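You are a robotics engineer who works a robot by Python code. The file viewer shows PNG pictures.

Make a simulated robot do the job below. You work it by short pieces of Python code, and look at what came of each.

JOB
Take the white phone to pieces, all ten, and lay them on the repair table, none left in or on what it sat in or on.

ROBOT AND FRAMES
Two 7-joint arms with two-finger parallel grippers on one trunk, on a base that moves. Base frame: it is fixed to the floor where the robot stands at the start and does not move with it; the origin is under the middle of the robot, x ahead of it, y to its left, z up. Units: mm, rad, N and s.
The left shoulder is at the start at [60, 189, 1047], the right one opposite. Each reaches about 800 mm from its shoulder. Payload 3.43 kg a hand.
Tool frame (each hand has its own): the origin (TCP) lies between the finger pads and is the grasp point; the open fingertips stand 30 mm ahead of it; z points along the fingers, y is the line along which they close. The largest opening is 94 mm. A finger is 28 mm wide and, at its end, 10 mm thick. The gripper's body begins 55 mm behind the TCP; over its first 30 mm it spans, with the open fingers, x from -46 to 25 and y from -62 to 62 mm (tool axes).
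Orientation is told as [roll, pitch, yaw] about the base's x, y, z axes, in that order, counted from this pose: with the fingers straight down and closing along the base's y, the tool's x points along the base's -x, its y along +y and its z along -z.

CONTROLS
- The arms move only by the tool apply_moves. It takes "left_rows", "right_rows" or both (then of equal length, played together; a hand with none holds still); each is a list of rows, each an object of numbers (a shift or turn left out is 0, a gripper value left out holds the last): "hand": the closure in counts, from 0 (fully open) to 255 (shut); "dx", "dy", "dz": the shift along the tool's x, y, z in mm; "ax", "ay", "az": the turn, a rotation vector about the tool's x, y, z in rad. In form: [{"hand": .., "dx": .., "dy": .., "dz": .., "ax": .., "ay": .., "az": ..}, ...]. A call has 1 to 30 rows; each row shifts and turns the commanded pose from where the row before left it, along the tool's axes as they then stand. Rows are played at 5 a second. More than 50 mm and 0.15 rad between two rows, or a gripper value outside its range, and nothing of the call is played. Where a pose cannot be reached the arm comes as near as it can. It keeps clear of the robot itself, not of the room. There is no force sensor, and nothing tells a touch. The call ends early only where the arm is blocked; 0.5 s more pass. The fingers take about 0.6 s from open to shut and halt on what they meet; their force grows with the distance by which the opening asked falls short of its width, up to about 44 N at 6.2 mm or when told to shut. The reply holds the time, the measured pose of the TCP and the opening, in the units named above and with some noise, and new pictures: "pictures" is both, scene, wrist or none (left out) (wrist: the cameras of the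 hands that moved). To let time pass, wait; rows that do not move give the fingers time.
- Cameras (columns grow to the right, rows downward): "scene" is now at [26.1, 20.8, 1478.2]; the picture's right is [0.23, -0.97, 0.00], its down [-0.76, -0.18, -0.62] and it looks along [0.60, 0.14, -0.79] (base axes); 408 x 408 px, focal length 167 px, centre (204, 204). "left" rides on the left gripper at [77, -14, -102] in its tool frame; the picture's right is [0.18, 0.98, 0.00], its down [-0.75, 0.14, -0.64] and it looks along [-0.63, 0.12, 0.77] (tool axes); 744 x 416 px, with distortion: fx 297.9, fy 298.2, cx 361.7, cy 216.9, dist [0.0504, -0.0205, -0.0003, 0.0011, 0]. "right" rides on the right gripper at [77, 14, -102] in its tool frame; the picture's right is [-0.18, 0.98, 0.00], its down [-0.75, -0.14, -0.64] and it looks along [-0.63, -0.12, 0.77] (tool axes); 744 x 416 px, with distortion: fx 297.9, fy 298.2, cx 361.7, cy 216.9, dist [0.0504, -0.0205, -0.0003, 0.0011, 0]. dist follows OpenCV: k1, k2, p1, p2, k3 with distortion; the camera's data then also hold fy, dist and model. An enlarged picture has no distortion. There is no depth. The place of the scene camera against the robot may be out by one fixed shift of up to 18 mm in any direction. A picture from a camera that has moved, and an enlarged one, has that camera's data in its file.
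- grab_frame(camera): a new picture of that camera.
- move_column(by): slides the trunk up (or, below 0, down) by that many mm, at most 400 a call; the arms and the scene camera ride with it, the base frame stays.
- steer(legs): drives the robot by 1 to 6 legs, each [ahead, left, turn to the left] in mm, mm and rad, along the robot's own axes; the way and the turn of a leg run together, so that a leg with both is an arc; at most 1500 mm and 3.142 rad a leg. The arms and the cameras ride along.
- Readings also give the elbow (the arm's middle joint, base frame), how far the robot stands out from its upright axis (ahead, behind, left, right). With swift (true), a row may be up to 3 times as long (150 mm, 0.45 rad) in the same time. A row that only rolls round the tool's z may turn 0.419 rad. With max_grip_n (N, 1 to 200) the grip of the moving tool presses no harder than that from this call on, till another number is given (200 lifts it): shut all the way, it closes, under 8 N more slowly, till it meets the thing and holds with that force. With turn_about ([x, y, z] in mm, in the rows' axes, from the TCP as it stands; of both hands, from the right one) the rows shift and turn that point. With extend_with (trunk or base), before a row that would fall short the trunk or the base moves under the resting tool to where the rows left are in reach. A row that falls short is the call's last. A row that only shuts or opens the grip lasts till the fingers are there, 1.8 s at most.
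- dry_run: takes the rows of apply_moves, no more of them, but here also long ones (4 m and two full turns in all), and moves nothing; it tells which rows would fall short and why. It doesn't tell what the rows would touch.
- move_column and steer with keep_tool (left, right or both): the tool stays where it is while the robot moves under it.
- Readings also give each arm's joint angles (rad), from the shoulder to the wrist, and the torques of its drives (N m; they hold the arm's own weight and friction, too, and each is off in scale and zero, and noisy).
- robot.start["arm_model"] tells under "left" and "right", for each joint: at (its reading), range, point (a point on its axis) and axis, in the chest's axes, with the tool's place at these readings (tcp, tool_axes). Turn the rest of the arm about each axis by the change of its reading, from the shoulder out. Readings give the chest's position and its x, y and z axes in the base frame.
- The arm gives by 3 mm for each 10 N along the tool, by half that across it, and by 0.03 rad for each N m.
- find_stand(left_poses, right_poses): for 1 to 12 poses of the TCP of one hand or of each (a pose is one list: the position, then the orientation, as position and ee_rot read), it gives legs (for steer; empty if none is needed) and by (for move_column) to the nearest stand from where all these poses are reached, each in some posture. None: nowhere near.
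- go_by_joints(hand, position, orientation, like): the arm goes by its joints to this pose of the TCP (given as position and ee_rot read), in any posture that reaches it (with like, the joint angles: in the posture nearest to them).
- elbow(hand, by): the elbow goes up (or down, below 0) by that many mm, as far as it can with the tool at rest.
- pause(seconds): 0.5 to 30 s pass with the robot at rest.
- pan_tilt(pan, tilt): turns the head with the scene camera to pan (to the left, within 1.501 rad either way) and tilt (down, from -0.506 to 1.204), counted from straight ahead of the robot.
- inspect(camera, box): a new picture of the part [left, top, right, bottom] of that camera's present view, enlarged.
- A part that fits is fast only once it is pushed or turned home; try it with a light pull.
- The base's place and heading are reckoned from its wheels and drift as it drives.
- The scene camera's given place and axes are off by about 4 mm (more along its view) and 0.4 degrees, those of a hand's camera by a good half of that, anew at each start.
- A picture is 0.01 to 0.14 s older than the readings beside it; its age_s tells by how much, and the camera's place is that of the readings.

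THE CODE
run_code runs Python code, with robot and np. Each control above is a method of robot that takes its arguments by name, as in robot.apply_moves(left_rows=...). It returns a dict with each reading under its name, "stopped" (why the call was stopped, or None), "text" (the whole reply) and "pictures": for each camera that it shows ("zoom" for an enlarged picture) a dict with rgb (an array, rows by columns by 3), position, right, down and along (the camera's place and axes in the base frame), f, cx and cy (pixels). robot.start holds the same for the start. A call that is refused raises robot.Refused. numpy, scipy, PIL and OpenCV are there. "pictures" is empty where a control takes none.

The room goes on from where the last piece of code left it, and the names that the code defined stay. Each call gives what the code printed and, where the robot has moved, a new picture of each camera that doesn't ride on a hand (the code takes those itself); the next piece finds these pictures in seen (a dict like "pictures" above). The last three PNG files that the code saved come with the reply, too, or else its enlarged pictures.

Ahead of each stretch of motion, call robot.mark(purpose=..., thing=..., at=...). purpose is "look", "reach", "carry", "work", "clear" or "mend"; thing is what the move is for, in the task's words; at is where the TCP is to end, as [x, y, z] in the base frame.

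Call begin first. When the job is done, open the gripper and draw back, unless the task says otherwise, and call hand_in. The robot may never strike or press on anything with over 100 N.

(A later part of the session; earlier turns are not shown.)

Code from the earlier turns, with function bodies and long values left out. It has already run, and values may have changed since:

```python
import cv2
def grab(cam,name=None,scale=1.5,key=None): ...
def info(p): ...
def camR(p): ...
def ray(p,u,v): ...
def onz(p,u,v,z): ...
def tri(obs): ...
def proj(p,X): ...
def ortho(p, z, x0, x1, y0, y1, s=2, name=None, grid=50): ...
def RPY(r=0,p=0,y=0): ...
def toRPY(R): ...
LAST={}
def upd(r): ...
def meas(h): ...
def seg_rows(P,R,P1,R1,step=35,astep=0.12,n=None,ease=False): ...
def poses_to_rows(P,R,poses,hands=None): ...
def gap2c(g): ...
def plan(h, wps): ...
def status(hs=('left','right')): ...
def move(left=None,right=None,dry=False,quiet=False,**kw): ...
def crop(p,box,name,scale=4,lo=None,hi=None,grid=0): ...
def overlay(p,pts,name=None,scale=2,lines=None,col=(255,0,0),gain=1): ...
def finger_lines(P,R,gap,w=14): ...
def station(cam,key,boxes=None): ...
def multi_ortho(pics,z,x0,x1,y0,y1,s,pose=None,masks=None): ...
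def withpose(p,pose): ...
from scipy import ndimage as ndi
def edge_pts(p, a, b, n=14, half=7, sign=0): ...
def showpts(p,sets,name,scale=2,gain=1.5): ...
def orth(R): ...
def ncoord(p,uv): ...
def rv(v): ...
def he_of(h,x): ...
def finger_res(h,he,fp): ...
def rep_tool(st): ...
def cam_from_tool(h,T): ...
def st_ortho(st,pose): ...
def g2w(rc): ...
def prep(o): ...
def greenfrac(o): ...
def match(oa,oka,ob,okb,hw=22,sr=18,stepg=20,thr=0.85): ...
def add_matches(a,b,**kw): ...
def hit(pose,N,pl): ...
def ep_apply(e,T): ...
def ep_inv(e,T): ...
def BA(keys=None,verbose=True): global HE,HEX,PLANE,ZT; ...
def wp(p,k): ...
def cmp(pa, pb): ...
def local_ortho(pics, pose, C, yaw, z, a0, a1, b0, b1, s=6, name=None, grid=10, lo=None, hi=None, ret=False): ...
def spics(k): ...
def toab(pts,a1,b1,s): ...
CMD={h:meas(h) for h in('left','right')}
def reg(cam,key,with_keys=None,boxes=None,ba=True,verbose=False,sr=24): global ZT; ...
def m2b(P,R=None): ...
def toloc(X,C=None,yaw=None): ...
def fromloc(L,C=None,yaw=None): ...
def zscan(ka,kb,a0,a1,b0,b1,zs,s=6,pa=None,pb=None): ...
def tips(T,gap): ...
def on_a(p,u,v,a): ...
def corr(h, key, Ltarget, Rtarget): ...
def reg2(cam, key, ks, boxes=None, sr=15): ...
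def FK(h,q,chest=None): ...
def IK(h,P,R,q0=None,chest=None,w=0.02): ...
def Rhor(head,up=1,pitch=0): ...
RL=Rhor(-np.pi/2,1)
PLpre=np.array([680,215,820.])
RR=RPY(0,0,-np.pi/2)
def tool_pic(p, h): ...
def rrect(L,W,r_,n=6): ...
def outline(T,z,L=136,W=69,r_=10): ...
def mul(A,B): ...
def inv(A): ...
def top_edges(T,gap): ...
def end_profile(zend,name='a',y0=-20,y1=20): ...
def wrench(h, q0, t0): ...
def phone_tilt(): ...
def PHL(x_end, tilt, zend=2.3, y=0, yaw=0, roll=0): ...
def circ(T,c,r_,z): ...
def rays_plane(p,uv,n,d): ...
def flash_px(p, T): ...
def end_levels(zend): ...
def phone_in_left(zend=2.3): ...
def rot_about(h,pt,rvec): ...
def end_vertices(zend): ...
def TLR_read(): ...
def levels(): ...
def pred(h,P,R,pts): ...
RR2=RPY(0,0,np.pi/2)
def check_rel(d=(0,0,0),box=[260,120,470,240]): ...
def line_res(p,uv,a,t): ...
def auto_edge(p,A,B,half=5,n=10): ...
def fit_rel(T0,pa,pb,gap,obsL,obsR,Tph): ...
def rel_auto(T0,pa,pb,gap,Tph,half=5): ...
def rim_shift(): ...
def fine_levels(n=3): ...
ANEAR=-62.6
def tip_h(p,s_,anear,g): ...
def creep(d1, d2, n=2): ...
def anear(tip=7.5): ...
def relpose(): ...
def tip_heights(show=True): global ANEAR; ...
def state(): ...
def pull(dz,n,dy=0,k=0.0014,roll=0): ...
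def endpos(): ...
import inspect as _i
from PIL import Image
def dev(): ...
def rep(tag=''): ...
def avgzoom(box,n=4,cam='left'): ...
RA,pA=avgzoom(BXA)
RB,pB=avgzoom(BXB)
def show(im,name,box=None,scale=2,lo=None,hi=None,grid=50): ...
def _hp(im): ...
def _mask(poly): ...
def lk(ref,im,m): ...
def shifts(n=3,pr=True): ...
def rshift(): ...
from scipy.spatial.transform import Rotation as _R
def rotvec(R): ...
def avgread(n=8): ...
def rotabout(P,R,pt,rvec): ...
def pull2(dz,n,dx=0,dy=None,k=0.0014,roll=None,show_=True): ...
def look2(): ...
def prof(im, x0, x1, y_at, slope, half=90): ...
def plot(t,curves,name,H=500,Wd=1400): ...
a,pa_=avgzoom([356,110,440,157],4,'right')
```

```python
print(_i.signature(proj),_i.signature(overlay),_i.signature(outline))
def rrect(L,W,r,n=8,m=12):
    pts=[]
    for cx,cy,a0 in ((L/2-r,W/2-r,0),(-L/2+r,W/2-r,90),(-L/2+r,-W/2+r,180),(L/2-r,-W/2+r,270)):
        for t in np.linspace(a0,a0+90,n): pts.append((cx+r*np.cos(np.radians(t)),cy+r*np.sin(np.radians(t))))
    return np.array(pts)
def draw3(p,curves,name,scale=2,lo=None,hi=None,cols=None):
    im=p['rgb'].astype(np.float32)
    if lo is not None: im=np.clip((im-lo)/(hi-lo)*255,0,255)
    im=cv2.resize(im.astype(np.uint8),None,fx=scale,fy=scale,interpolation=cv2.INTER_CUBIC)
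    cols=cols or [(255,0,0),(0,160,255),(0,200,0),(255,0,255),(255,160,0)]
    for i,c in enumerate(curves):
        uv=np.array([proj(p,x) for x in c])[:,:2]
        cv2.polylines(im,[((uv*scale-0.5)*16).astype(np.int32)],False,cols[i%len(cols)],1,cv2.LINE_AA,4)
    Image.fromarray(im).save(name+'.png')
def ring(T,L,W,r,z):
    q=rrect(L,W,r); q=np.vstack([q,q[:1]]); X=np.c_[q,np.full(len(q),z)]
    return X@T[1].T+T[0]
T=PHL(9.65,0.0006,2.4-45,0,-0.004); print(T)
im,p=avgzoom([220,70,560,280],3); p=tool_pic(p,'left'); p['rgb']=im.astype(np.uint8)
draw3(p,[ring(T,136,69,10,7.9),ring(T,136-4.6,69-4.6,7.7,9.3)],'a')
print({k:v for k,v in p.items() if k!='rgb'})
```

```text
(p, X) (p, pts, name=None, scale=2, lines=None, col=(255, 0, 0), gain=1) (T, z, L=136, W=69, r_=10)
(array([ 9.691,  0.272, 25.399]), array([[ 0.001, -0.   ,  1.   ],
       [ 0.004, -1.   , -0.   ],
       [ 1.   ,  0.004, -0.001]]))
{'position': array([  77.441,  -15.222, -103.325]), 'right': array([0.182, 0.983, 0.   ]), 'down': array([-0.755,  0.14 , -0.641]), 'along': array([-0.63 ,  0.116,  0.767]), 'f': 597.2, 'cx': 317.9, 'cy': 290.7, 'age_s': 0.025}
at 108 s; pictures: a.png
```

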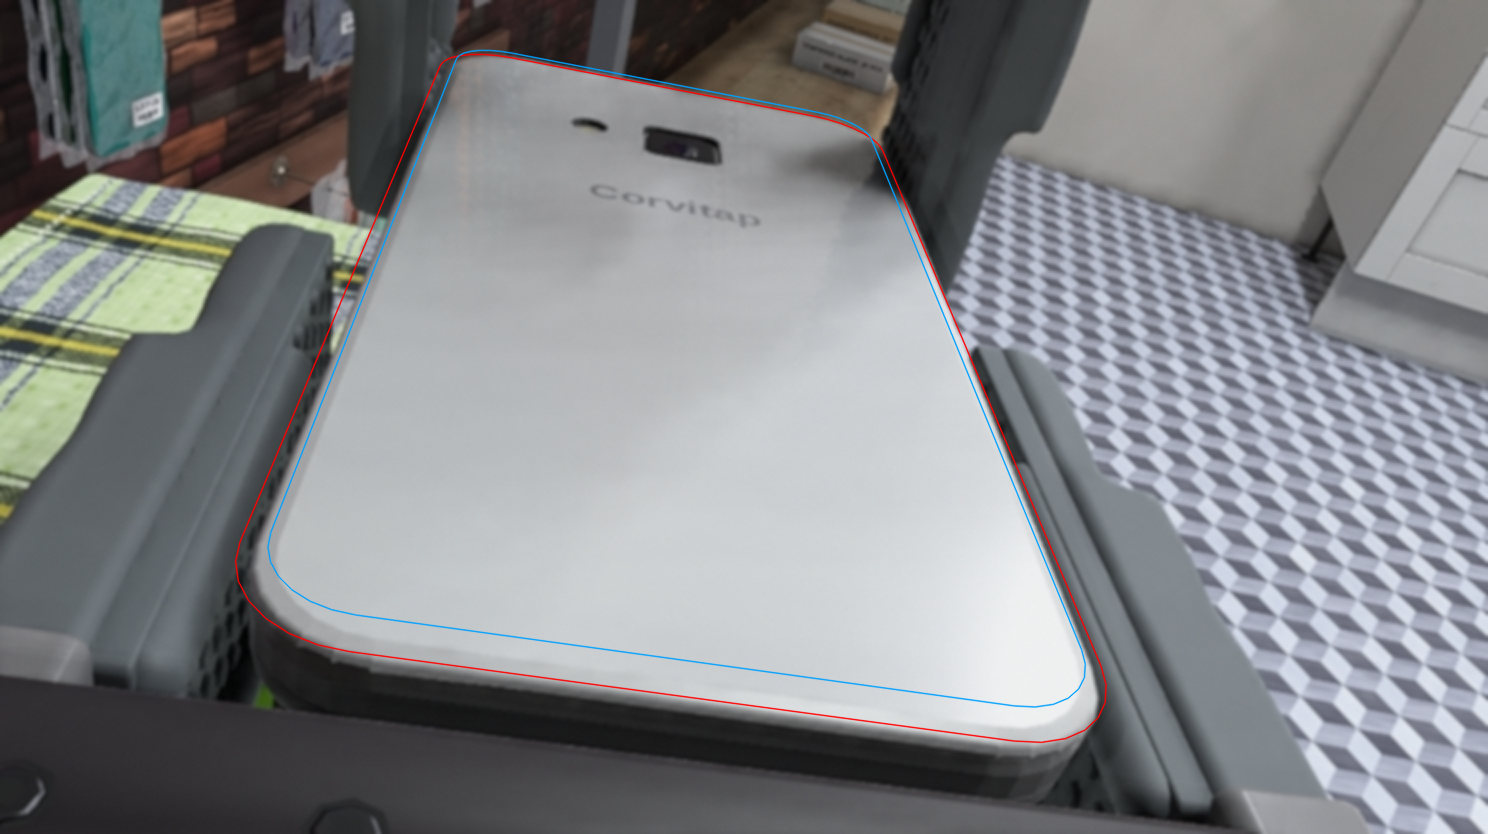

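```python
from scipy.optimize import least_squares
def projv(p,X):
    d=np.asarray(X)-np.asarray(p['position']); z=d@np.asarray(p['along'])
    return np.stack([p['cx']+p['f']*(d@np.asarray(p['right']))/z,p['cy']+p['f']*(d@np.asarray(p['down']))/z],-1)
def edge_meas(p,T,segs,rad=10,thr=2.0):
    """segs: (P0,P1,n,outward dir in object frame, sign) ; returns list of (X_obj,uv,normal2d,strength,seg)"""
    g=cv2.GaussianBlur(p['rgb'].astype(np.float32).mean(2),(0,0),0.8); H,W=g.shape; out=[]
    for si,(A,B,n,o,sg) in enumerate(segs):
        A=np.array(A,float);B=np.array(B,float);o=np.array(o,float); tdir=(B-A)/np.linalg.norm(B-A)
        for s in np.linspace(0,1,n):
            X=A+s*(B-A); uv=projv(p,T[1]@X+T[0]); t2=projv(p,T[1]@(X+tdir)+T[0])-uv; t2/=np.linalg.norm(t2)
            nn=np.array([-t2[1],t2[0]]); 
            if nn@(projv(p,T[1]@(X+o)+T[0])-uv)<0: nn=-nn
            ts=np.arange(-rad,rad+.01,0.25); Q=uv+ts[:,None,None]*nn+np.arange(-3,4)[None,:,None]*t2
            if Q[...,0].min()<1 or Q[...,0].max()>W-2 or Q[...,1].min()<1 or Q[...,1].max()>H-2: continue
            pr=ndi.map_coordinates(g,[Q[...,1]-0.5,Q[...,0]-0.5],order=1).mean(1); d=np.gradient(pr,0.25)
            d=np.abs(d) if sg==0 else d*sg
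            i=np.argmax(d)
            if d[i]<thr or i<2 or i>len(d)-3: continue
            lo=max(i-5,0);hi=min(i+6,len(d)); w=np.clip(d[lo:hi]-0.5*d[i],0,None); tt=(ts[lo:hi]*w).sum()/w.sum()
            out.append((X,uv+tt*nn,nn,d[i],si))
    return out
def fit_pose(ps,T,segs,rads=(12,5,3),free=(1,1,1,1,1,1),prior=None,verbose=True):
    for rad in rads:
        ms=[(p,edge_meas(p,T,sg,rad)) for p,sg in zip(ps,segs)]
        fr=np.array(free,bool)
        def mk(v):
            w=np.zeros(6); w[fr]=v
            return (T[0]+T[1]@w[:3],T[1]@_R.from_rotvec(w[3:]/50).as_matrix())
        def res(v):
            U=mk(v); r=[]
            for p,m in ms:
                if not m: continue
                X=np.array([k[0] for k in m]); uv=np.array([k[1] for k in m]); nn=np.array([k[2] for k in m])
                r.append(((projv(p,X@U[1].T+U[0])-uv)*nn).sum(1))
            return np.r_[np.concatenate(r),np.asarray(v)*(0.02 if prior is None else np.array(prior)[fr])]
        s=least_squares(res,np.zeros(fr.sum()),loss='soft_l1',f_scale=0.4); T=mk(s.x)
    r=res(s.x)[:-fr.sum()]
    if verbose:
        ids=np.concatenate([[k[4]+100*j for k in m] for j,(p,m) in enumerate(ms) if m])
        print('fit n',len(r),'mad',round(float(np.median(np.abs(r))),2),{int(i):(int((ids==i).sum()),round(float(np.median(r[ids==i])),2)) for i in np.unique(ids)})
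    return T
SEG_L=[((-56,34.4,8.2),(30,34.4,8.2),30,(0,1,0),-1),((-56,-34.4,8.2),(30,-34.4,8.2),30,(0,-1,0),-1),((-68,-23,7.8),(-68,23,7.8),15,(-1,0,0),-1),((65.7,-22,9.3),(65.7,22,9.3),15,(1,0,0),0)]
def desc(T):
    e=T[1]@np.array([-68,0,0])+T[0]; t=T[1]@np.array([68,0,0])+T[0]; c=T[0]
    print('bottom end',e.round(2),'centre',c.round(2),'top end',t.round(2),'roll',round(float(T[1][0,1]),4))
# check on the earlier reference views
Tref=PHL(9.6,0.001,2.4,0,-0.0043)
for im_,p_ in((RA,pA),(RB,pB)):
    q=tool_pic(p_,'left'); q['rgb']=im_
    m=edge_meas(q,Tref,SEG_L,8)
    for si in range(4):
        rr=[((k[1]-projv(q,Tref[1]@k[0]+Tref[0]))@k[2])/14 for k in m if k[4]==si]
        if rr: print(si,len(rr),np.round(np.median(rr),2),np.round(np.std(rr),2))
T=fit_pose([p],PHL(8.2,0.01,2.4-45,0.5,-0.004),[SEG_L]); desc(T)
draw3(p,[ring(T,136,69,10,7.9),ring(T,136-4.6,69-4.6,7.7,9.3)],'a')
```

```text
0 3 -0.46 0.02
2 12 0.0 0.08
1 8 -0.14 0.2
2 11 -0.02 0.01
fit n 89 mad 0.22 {0: (29, -0.18), 1: (30, -0.07), 2: (15, 0.02), 3: (15, 0.13)}
bottom end [  7.47   0.57 -40.73] centre [ 8.05  1.22 27.27] top end [ 8.64  1.87 95.26] roll -0.0019
at 108 s; pictures: a.png
```

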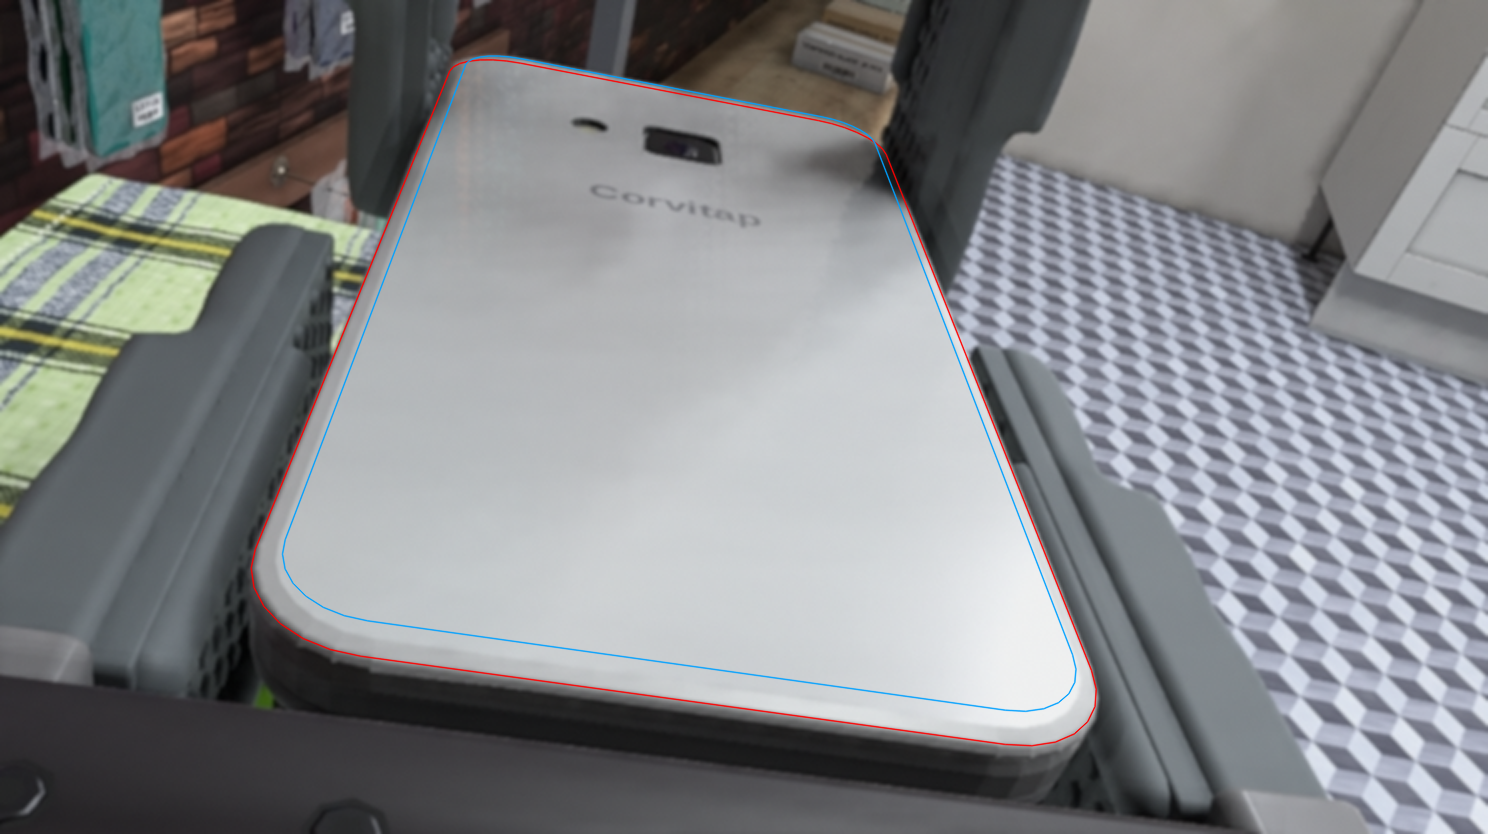

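```python
def phoneL(T0,name=None,n=2):
    im,p=avgzoom([220,70,560,280],n); p=tool_pic(p,'left'); p['rgb']=im.astype(np.uint8)
    T=fit_pose([p],T0,[SEG_L]); desc(T)
    if name: draw3(p,[ring(T,136,69,10,7.9)],name)
    return T
Pl,Rl=rotabout(*CMD['left'],(680,185,830),[-0.0086,0,0]); Pl=Pl+np.array([-1.0,0,-1.5])
move(left=[dict(p=Pl,R=Rl,n=2)],quiet=True)
Tp=phoneL((T[0]+np.array([1.4,-1,0]),PHL(9.5,0,-41,0,-0.009)[1]),'a')
```

```text
fit n 86 mad 0.23 {0: (29, -0.22), 1: (30, 0.04), 2: (13, 0.14), 3: (14, -0.1)}
bottom end [  8.75  -0.79 -40.  ] centre [ 9.   -0.23 28.  ] top end [ 9.26  0.33 96.  ] roll -0.036
at 109 s; pictures: scene, a.png
```

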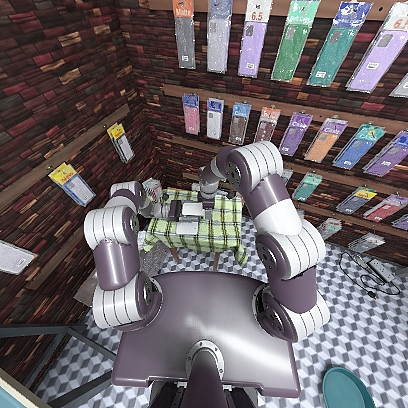

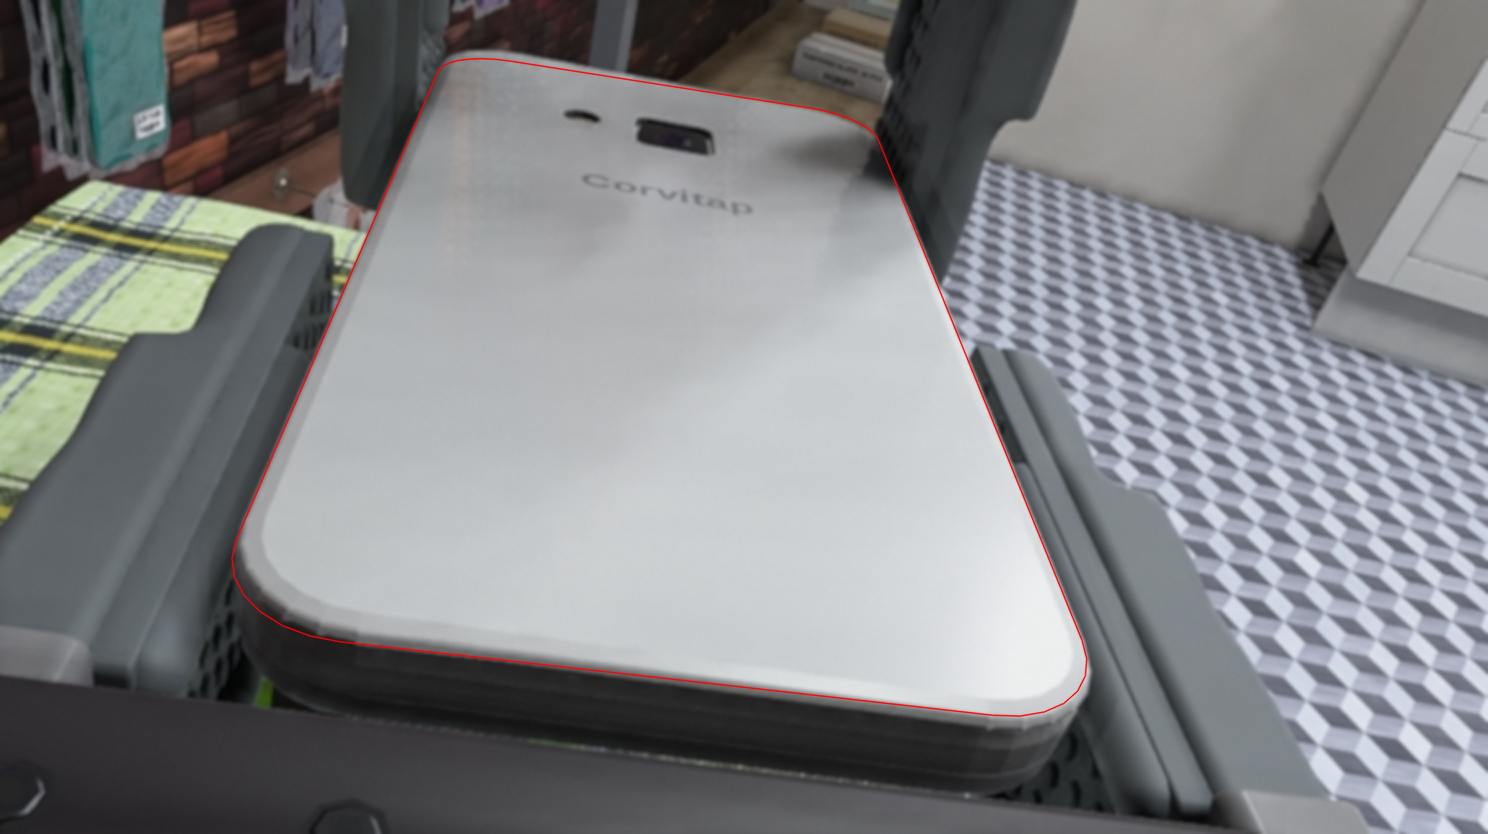

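```python
def phoneL(T0,name=None,n=2,free=(1,1,1,0,1,1),rads=(8,4,3)):
    im,p=avgzoom([220,70,560,280],n); p=tool_pic(p,'left'); p['rgb']=im.astype(np.uint8)
    T=fit_pose([p],T0,[SEG_L],rads=rads,free=free); T=fit_pose([p],T,[SEG_L],rads=(2.5,2.5),verbose=True); desc(T)
    if name: draw3(p,[ring(T,136,69,10,7.9)],name)
    return T
Tp=phoneL(PHL(9.3,0.002,-41,-0.5,-0.008),'a')
```

```text
fit n 88 mad 0.19 {0: (28, -0.12), 1: (30, -0.09), 2: (15, -0.28), 3: (15, 0.07)}
fit n 89 mad 0.14 {0: (29, -0.05), 1: (30, -0.02), 2: (15, 0.11), 3: (15, 0.08)}
bottom end [  9.17  -0.57 -40.93] centre [ 9.32  0.04 27.07] top end [ 9.47  0.64 95.07] roll -0.0069
at 109 s; pictures: a.png
```

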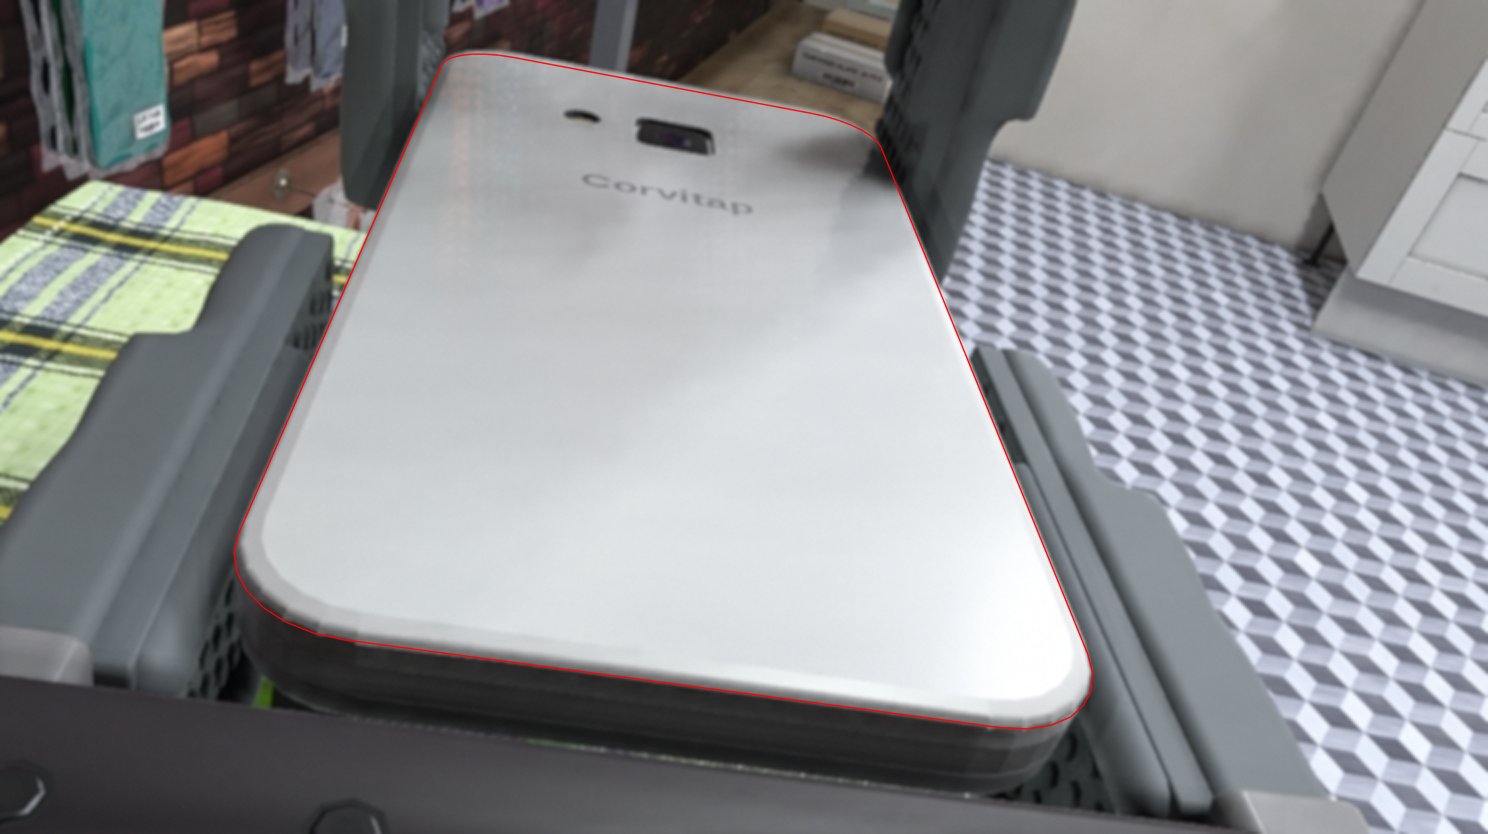

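```python
move(left=[dict(d=[0,0,0],n=1,gap=0)],quiet=True,max_grip_n=200)
print(LAST['left_finger_gap'],LAST['right_finger_gap']); rep()
Tp=phoneL(Tp,'a')
```

```text
72.5 68.5
 devL [ 0.7  -0.41 -1.14] devR [-0.4 -0.1  0.1] 
   FL [-2.06 -0.25 -1.21  0.35 -0.02 -0.  ] FR [1.75 1.18 1.78 0.08 0.25 0.15]
fit n 89 mad 0.21 {0: (29, -0.04), 1: (30, -0.06), 2: (15, 0.09), 3: (15, 0.2)}
fit n 89 mad 0.22 {0: (29, -0.1), 1: (30, -0.03), 2: (15, 0.16), 3: (15, 0.16)}
bottom end [  9.23   0.27 -39.95] centre [ 9.13  0.71 28.05] top end [ 9.03  1.15 96.05] roll -0.009
at 110 s; pictures: scene, a.png
```

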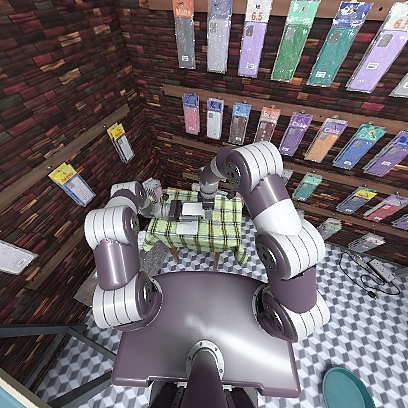

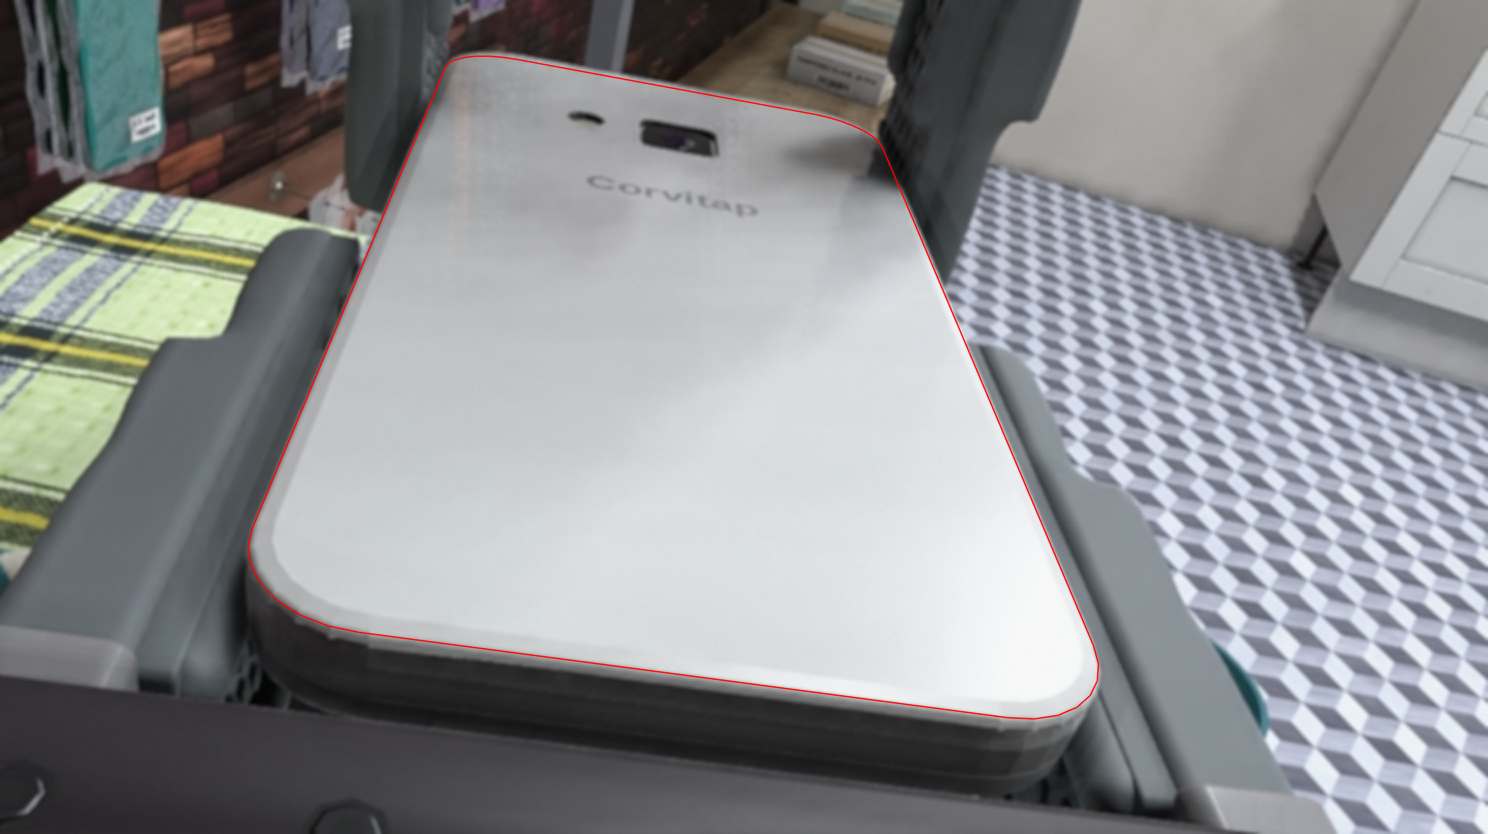

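```python
print(LAST["right joints allow a turn about the tool's z of"],LAST["left joints allow a turn about the tool's z of"],LAST['right_joint angles'],LAST['left_joint angles'],LAST['trunk travel left (down, up)'],LAST['chest position'])
print(RR2,RR, [ (j['range']) for j in robot.start['arm_model']['right']['joints']] if 'joints' in robot.start['arm_model']['right'] else robot.start['arm_model']['right'].keys())
PL_,RL_=meas('left'); Wc=CMD['left'][1]@Tp[0]+CMD['left'][0]; print('phone centre',Wc)
RV=lambda yaw: RPY(0,0,yaw)
print(np.round(RV(np.pi/2),2))
r=move(right=[dict(p=[680,140,880],n=2,gap=80),dict(p=[680,170,885],R=RV(0),astep=0.3),dict(p=[680,199,875],R=RV(-np.pi/2),astep=0.3),dict(p=[680,199,866])],dry=True)
```

```text
[4.014, -1.92] [0.175, -5.934] [-0.471, 0.637, 0.248, 1.595, -0.007, 0.668, -1.101] [0.25, 0.997, 0.808, 1.025, -1.801, -1.655, -2.843] [-619.0, 371.0] [235.9, 136.0, 1047.4]
[[-0. -1.  0.]
 [-1.  0.  0.]
 [ 0.  0. -1.]] [[-0.  1.  0.]
 [ 1.  0.  0.]
 [ 0.  0. -1.]] dict_keys(['at', 'range', 'point', 'axis', 'slides', 'tcp', 'tool_axes'])
phone centre [678.289 186.94  827.613]
[[-0. -1.  0.]
 [-1.  0.  0.]
 [ 0.  0. -1.]]
every row is in reach
at 110 s; pictures: scene
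```

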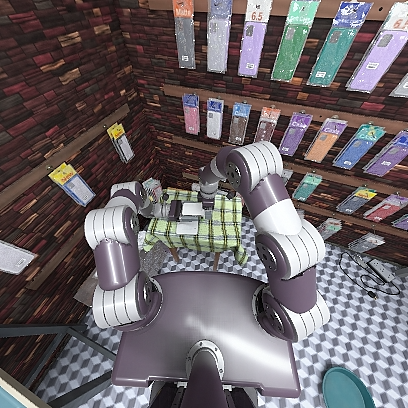

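```python
robot.mark(purpose='reach',thing='back cover of the white phone',at=[679,199,864])
move(right=[dict(d=[0,0,0],n=1,gap=77),dict(p=[680,142,880],n=2),dict(p=[680,170,885],R=RV(0),astep=0.3),dict(p=[679,199,876],R=RV(-np.pi/2),astep=0.3),dict(p=[679,199,864.5],n=2)],quiet=True)
print(LAST['left_finger_gap'],LAST['right_finger_gap'],dev())
Tp=phoneL(Tp,'a')
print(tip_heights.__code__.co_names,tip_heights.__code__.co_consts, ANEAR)
pr=grab('right','b',2)
```

```text
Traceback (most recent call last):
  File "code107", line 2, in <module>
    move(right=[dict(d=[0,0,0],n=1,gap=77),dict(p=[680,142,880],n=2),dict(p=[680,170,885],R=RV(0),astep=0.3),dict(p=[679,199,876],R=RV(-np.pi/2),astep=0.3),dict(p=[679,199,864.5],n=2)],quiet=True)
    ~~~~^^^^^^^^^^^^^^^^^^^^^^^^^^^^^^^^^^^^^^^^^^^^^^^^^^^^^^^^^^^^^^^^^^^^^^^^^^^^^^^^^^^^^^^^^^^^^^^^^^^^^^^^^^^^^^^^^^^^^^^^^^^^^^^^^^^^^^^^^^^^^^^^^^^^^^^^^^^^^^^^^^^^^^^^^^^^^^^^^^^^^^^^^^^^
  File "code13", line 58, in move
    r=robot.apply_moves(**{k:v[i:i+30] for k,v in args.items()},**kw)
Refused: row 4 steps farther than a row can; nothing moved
at 110 s; pictures: scene
```

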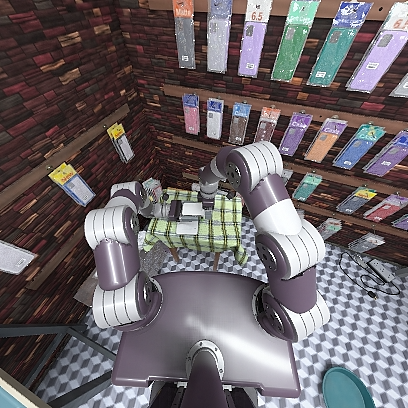

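```python
print(CMD['right'][0],toRPY(CMD['right'][1]))
assert abs(CMD['right'][0][1]-140)<1
move(right=[dict(d=[0,0,0],n=1,gap=77),dict(p=[680,142,880],n=2),dict(p=[680,170,885],R=RV(0),astep=0.145),dict(p=[679,199,876],R=RV(-np.pi/2),astep=0.145),dict(p=[679,199,864.5],n=2)],quiet=True)
print(LAST['left_finger_gap'],LAST['right_finger_gap'],dev(),LAST['stopped'])
Tp=phoneL(Tp,'a')
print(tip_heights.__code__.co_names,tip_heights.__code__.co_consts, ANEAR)
pr=grab('right','b',2)
```

```text
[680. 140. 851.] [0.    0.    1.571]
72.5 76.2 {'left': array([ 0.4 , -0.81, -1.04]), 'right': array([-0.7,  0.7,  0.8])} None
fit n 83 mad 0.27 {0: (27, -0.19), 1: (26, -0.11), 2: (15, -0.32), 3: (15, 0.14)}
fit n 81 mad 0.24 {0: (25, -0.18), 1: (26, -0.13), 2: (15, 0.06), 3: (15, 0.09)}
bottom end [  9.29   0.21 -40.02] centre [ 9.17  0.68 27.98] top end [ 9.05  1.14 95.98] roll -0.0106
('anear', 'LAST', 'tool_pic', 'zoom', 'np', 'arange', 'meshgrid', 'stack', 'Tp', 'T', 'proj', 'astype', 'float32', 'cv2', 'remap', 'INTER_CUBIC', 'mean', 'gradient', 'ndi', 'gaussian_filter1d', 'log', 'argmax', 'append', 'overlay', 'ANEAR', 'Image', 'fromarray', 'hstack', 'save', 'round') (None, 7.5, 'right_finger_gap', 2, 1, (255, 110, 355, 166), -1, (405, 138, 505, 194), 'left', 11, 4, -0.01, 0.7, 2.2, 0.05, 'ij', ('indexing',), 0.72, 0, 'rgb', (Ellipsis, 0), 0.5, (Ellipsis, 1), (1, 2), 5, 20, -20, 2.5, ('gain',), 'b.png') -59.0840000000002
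at 116 s; pictures: scene, a.png, b.png
```

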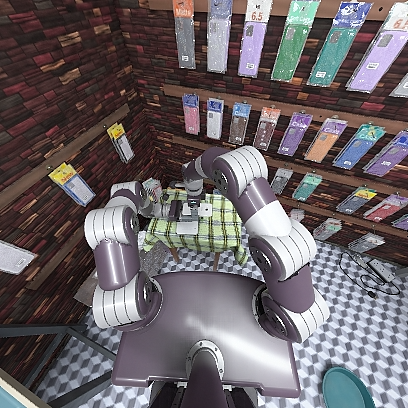

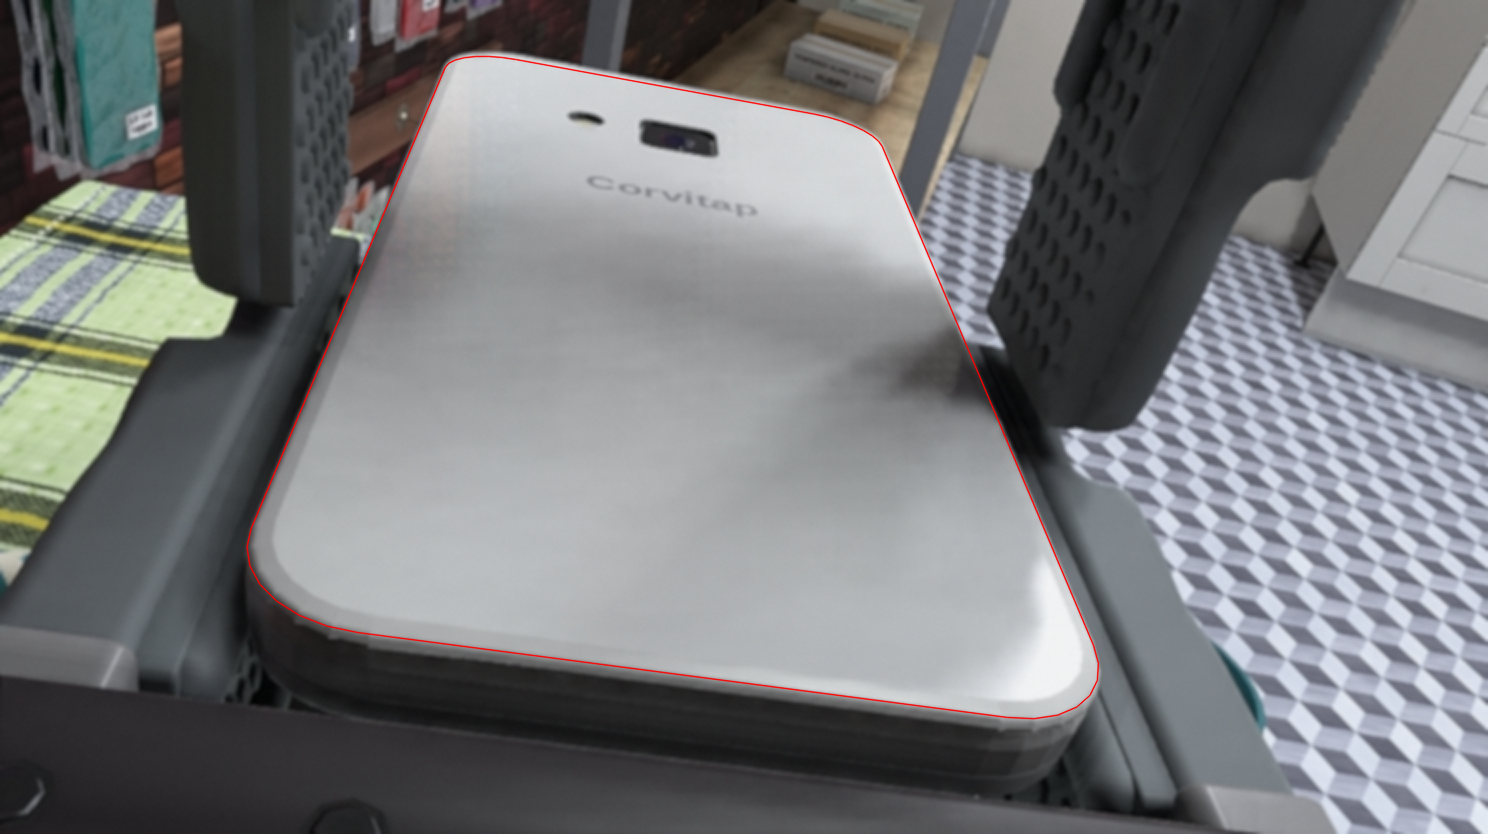

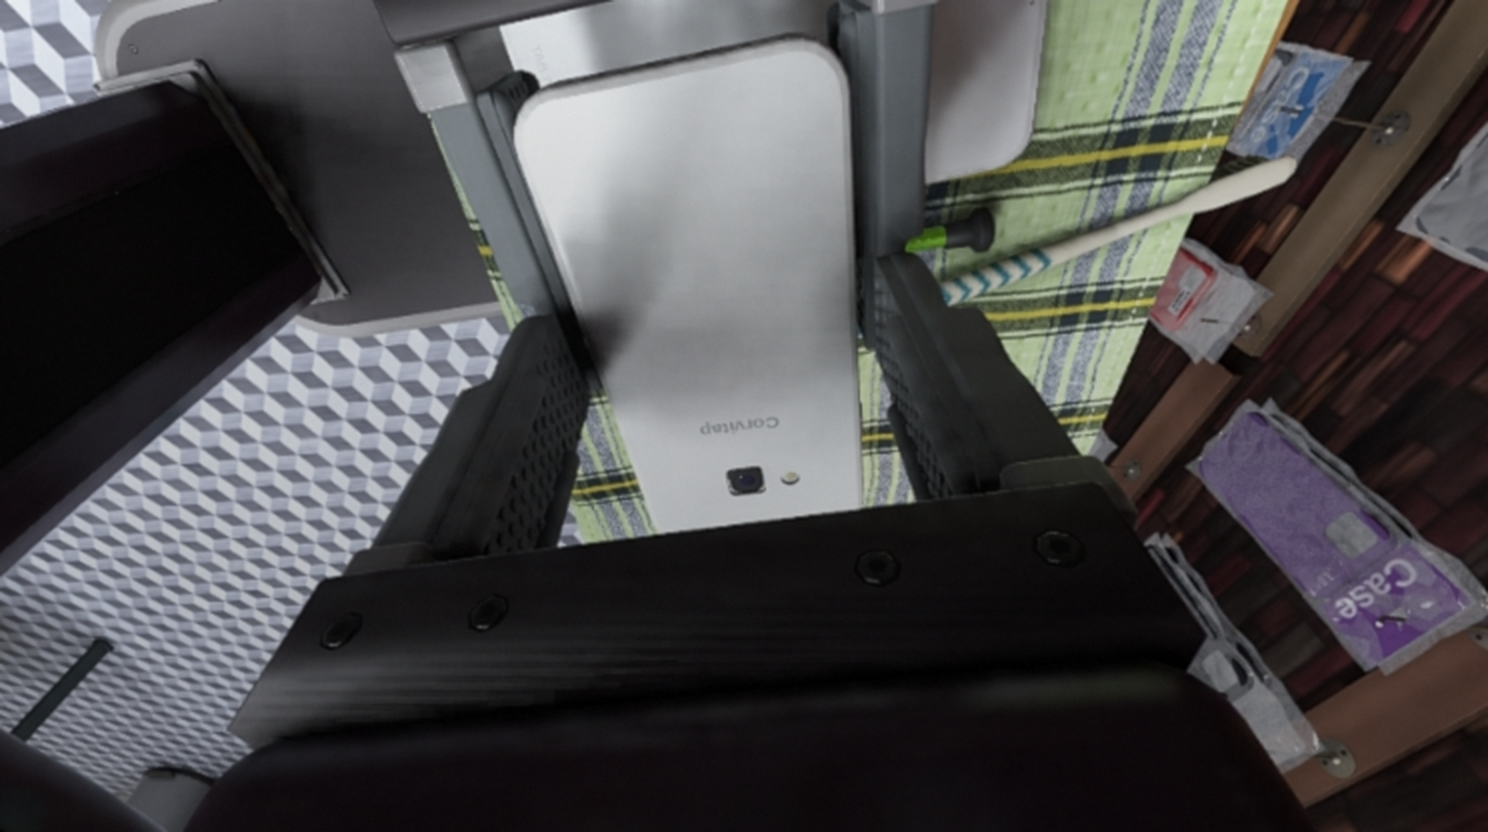

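```python
ZA,pzA=avgzoom([250,100,374,170],3); ZB,pzB=avgzoom([400,125,524,195],3)
show(ZA,'a',lo=10,hi=130); show(ZB,'b',lo=10,hi=130)
im,pR_=avgzoom([170,0,650,270],3,'right'); pR_=tool_pic(pR_,'right'); pR_['rgb']=im.astype(np.uint8)
def to_right(TpL):
    L=meas('left'); Rr=meas('right')
    W_=(L[0]+L[1]@TpL[0],L[1]@TpL[1]); return (Rr[1].T@(W_[0]-Rr[0]),Rr[1].T@W_[1])
TR0=to_right(Tp); print(TR0)
draw3(pR_,[ring(TR0,136,69,10,7.9)],'c')
```

```text
(array([-13.691,   0.684,  38.613]), array([[-1.   , -0.012,  0.012],
       [-0.012,  1.   ,  0.002],
       [-0.012,  0.001, -1.   ]]))
at 116 s; pictures: a.png, b.png, c.png
```

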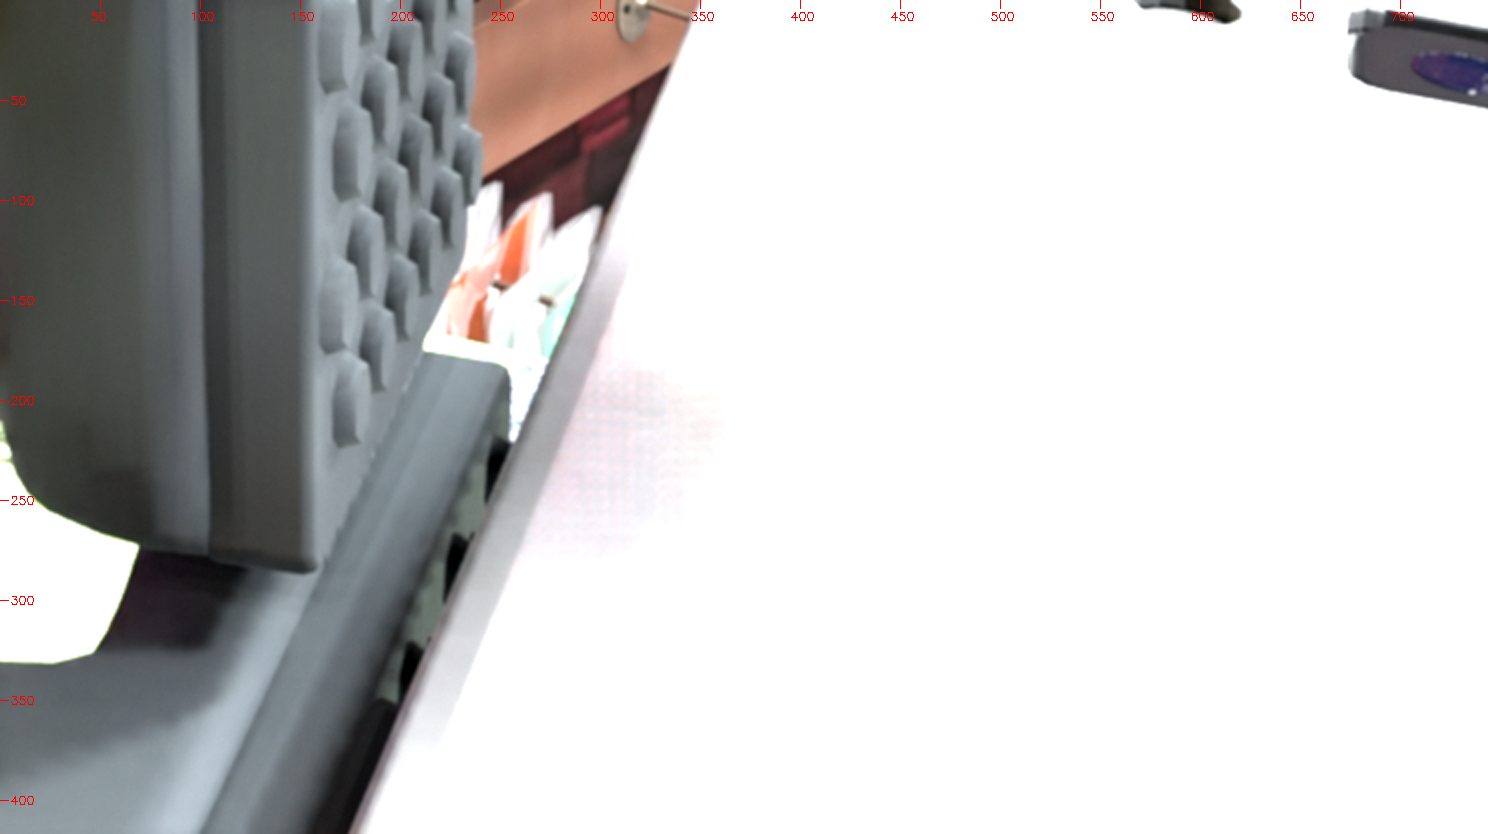

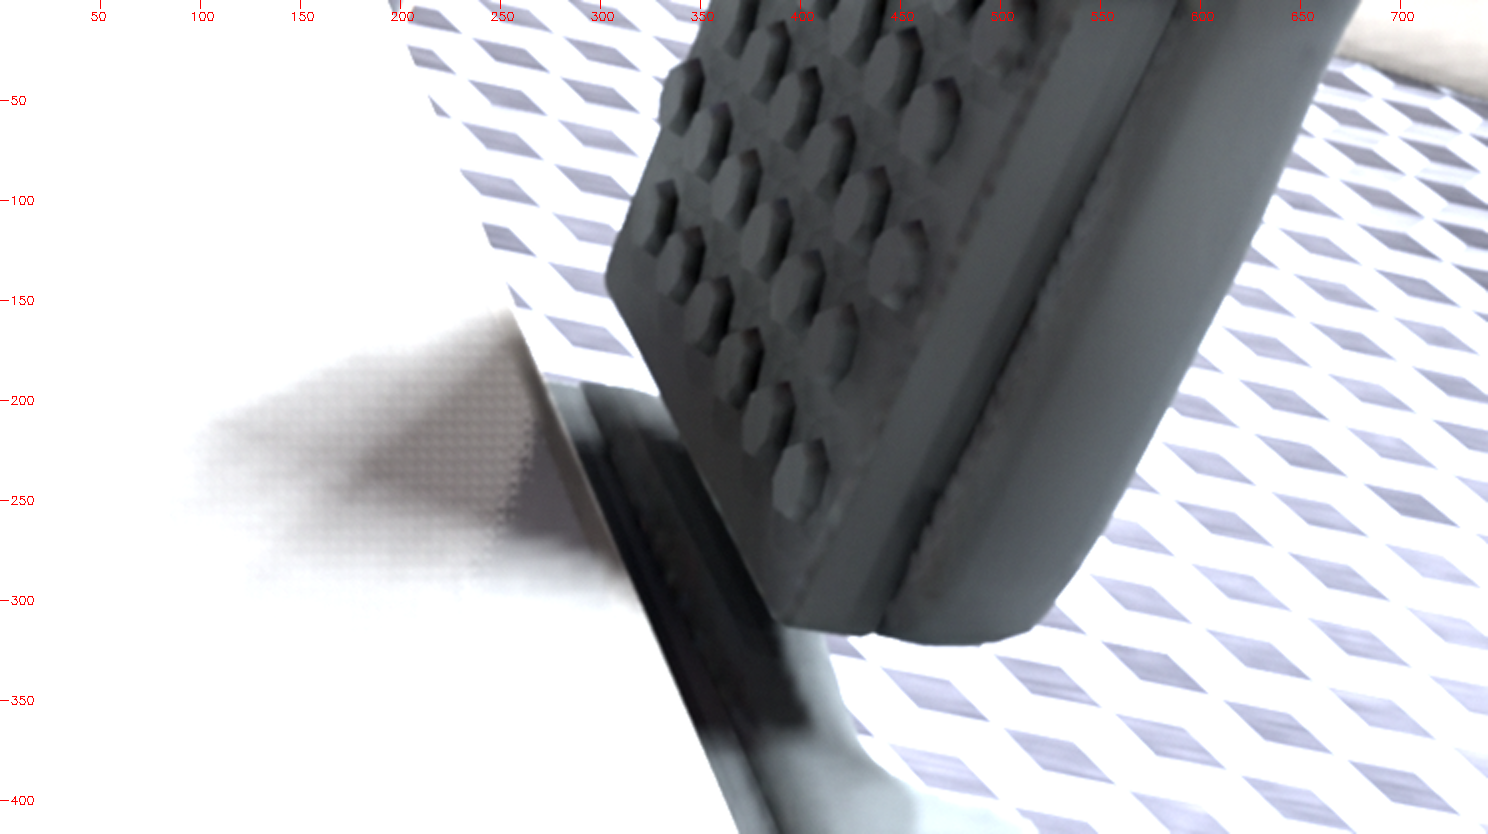

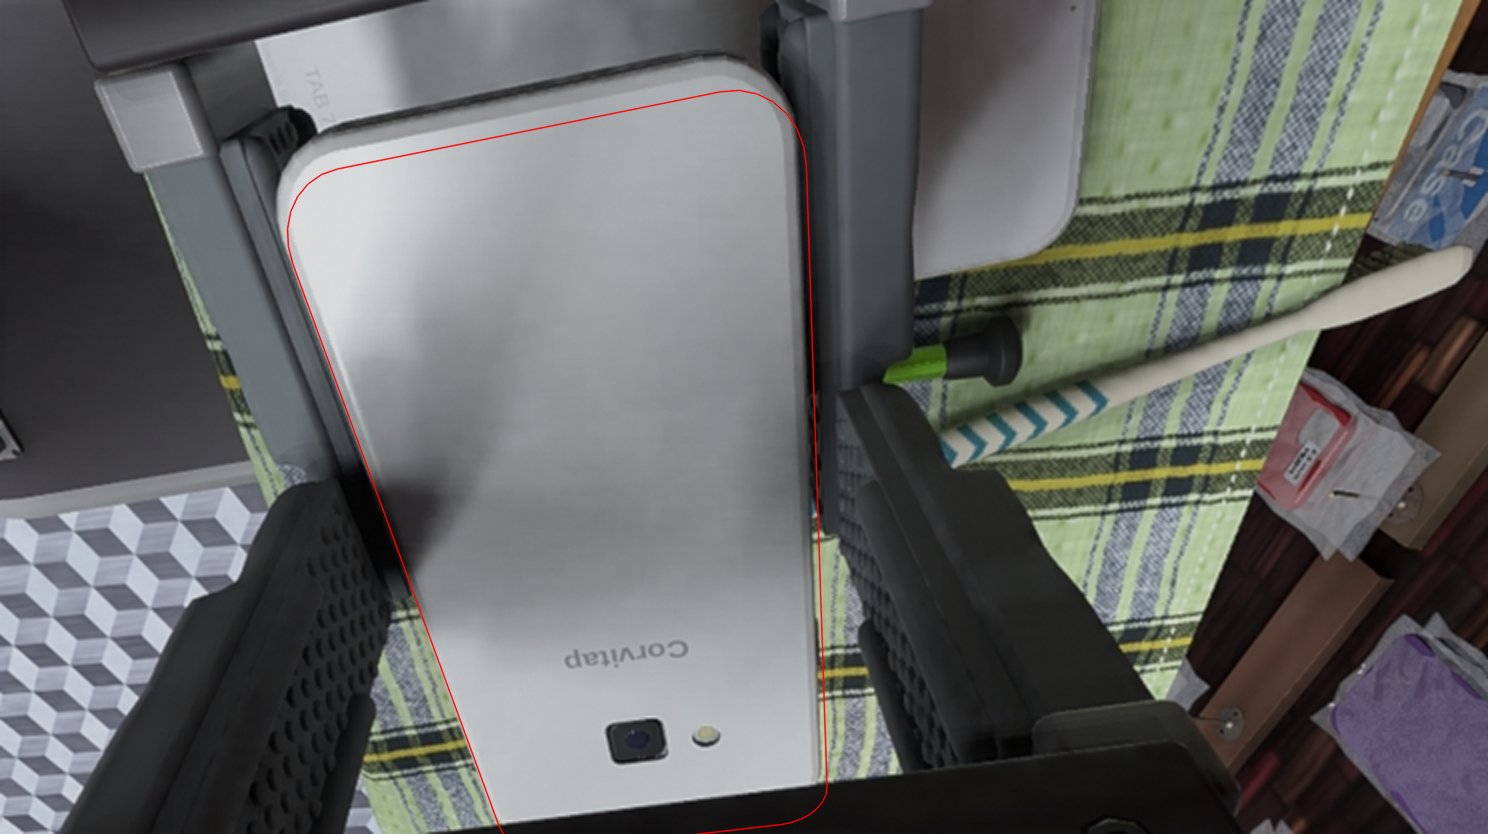

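```python
SEG_R=[((-56,34.4,8.2),(-20,34.4,8.2),12,(0,1,0),-1),((10,34.4,8.2),(55,34.4,8.2),12,(0,1,0),0),((-56,-34.4,8.2),(-25,-34.4,8.2),12,(0,-1,0),-1),((10,-34.4,8.2),(55,-34.4,8.2),12,(0,-1,0),0),((-68,-23,7.8),(-68,23,7.8),15,(-1,0,0),-1)]
T1=(TR0[0]+np.array([4.2,-0.6,0]),TR0[1])
T1=fit_pose([pR_],T1,[SEG_R],rads=(7,4,3),free=(1,1,1,0,0,1)); print(T1)
T2=fit_pose([pR_],T1,[SEG_R],rads=(3,2.5),free=(1,1,1,1,1,1)); print(T2)
draw3(pR_,[ring(T2,136,69,10,7.9)],'c')
def inv2(T): return (-T[1].T@T[0],T[1].T)
g=LAST['right_finger_gap']
for TT in (T1,T2):
    I=inv2(TT)
    print([np.round(I[0]+I[1]@np.array([x,y,30]),2) for y in (g/2+.72,-g/2-.72) for x in (14,-14)])
# tip corners as the left camera sees them
qa=tool_pic(pzA,'left'); qb=tool_pic(pzB,'left')
def rayp(p,uv): 
    d=np.array(p['along'])+(uv[0]-p['cx'])/p['f']*np.array(p['right'])+(uv[1]-p['cy'])/p['f']*np.array(p['down']); return np.array(p['position']),d
Ip=inv2(Tp)
for nm,q,uv in (('A near',qa,(158,286)),('A far',qa,(233,128)),('B near',qb,(389,312)),('B far',qb,(302,142))):
    o,d=rayp(q,uv); o=Ip[0]+Ip[1]@o; d=Ip[1]@d
    print(nm,[np.round(o+d*(z-o[2])/d[2],2) for z in (6,7,8,9)])
```

```text
fit n 63 mad 0.21 {0: (12, 0.13), 1: (12, -0.61), 2: (12, 0.09), 3: (12, -0.21), 4: (15, -0.1)}
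(array([-10.126,  -0.109,  40.144]), array([[-1.   , -0.011,  0.012],
       [-0.011,  1.   ,  0.002],
       [-0.012,  0.001, -1.   ]]))
fit n 63 mad 0.14 {0: (12, 0.03), 1: (12, -0.15), 2: (12, -0.04), 3: (12, 0.05), 4: (15, -0.12)}
(array([-10.216,  -0.046,  39.635]), array([[-1.   , -0.009,  0.022],
       [-0.01 ,  1.   , -0.016],
       [-0.022, -0.016, -1.   ]]))
[array([-24.44,  38.64,  10.49]), array([ 3.56, 38.96, 10.16]), array([-23.57, -38.99,  10.37]), array([  4.43, -38.68,  10.04])]
[array([-24.38,  38.78,   9.55]), array([ 3.61, 39.05,  8.94]), array([-23.62, -38.84,  10.76]), array([  4.37, -38.58,  10.15])]
A near [array([-19.13,  39.82,   6.  ]), array([-20.93,  39.41,   7.  ]), array([-22.74,  39.  ,   8.  ]), array([-24.55,  38.59,   9.  ])]
A far [array([ 8.32, 39.99,  6.  ]), array([ 6.07, 39.58,  7.  ]), array([ 3.82, 39.16,  8.  ]), array([ 1.57, 38.75,  9.  ])]
B near [array([-18.88, -41.47,   6.  ]), array([-20.69, -40.57,   7.  ]), array([-22.5 , -39.68,   8.  ]), array([-24.31, -38.78,   9.  ])]
B far [array([  7.97, -40.88,   6.  ]), array([  5.72, -39.99,   7.  ]), array([  3.48, -39.1 ,   8.  ]), array([  1.24, -38.22,   9.  ])]
at 116 s; pictures: c.png
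```

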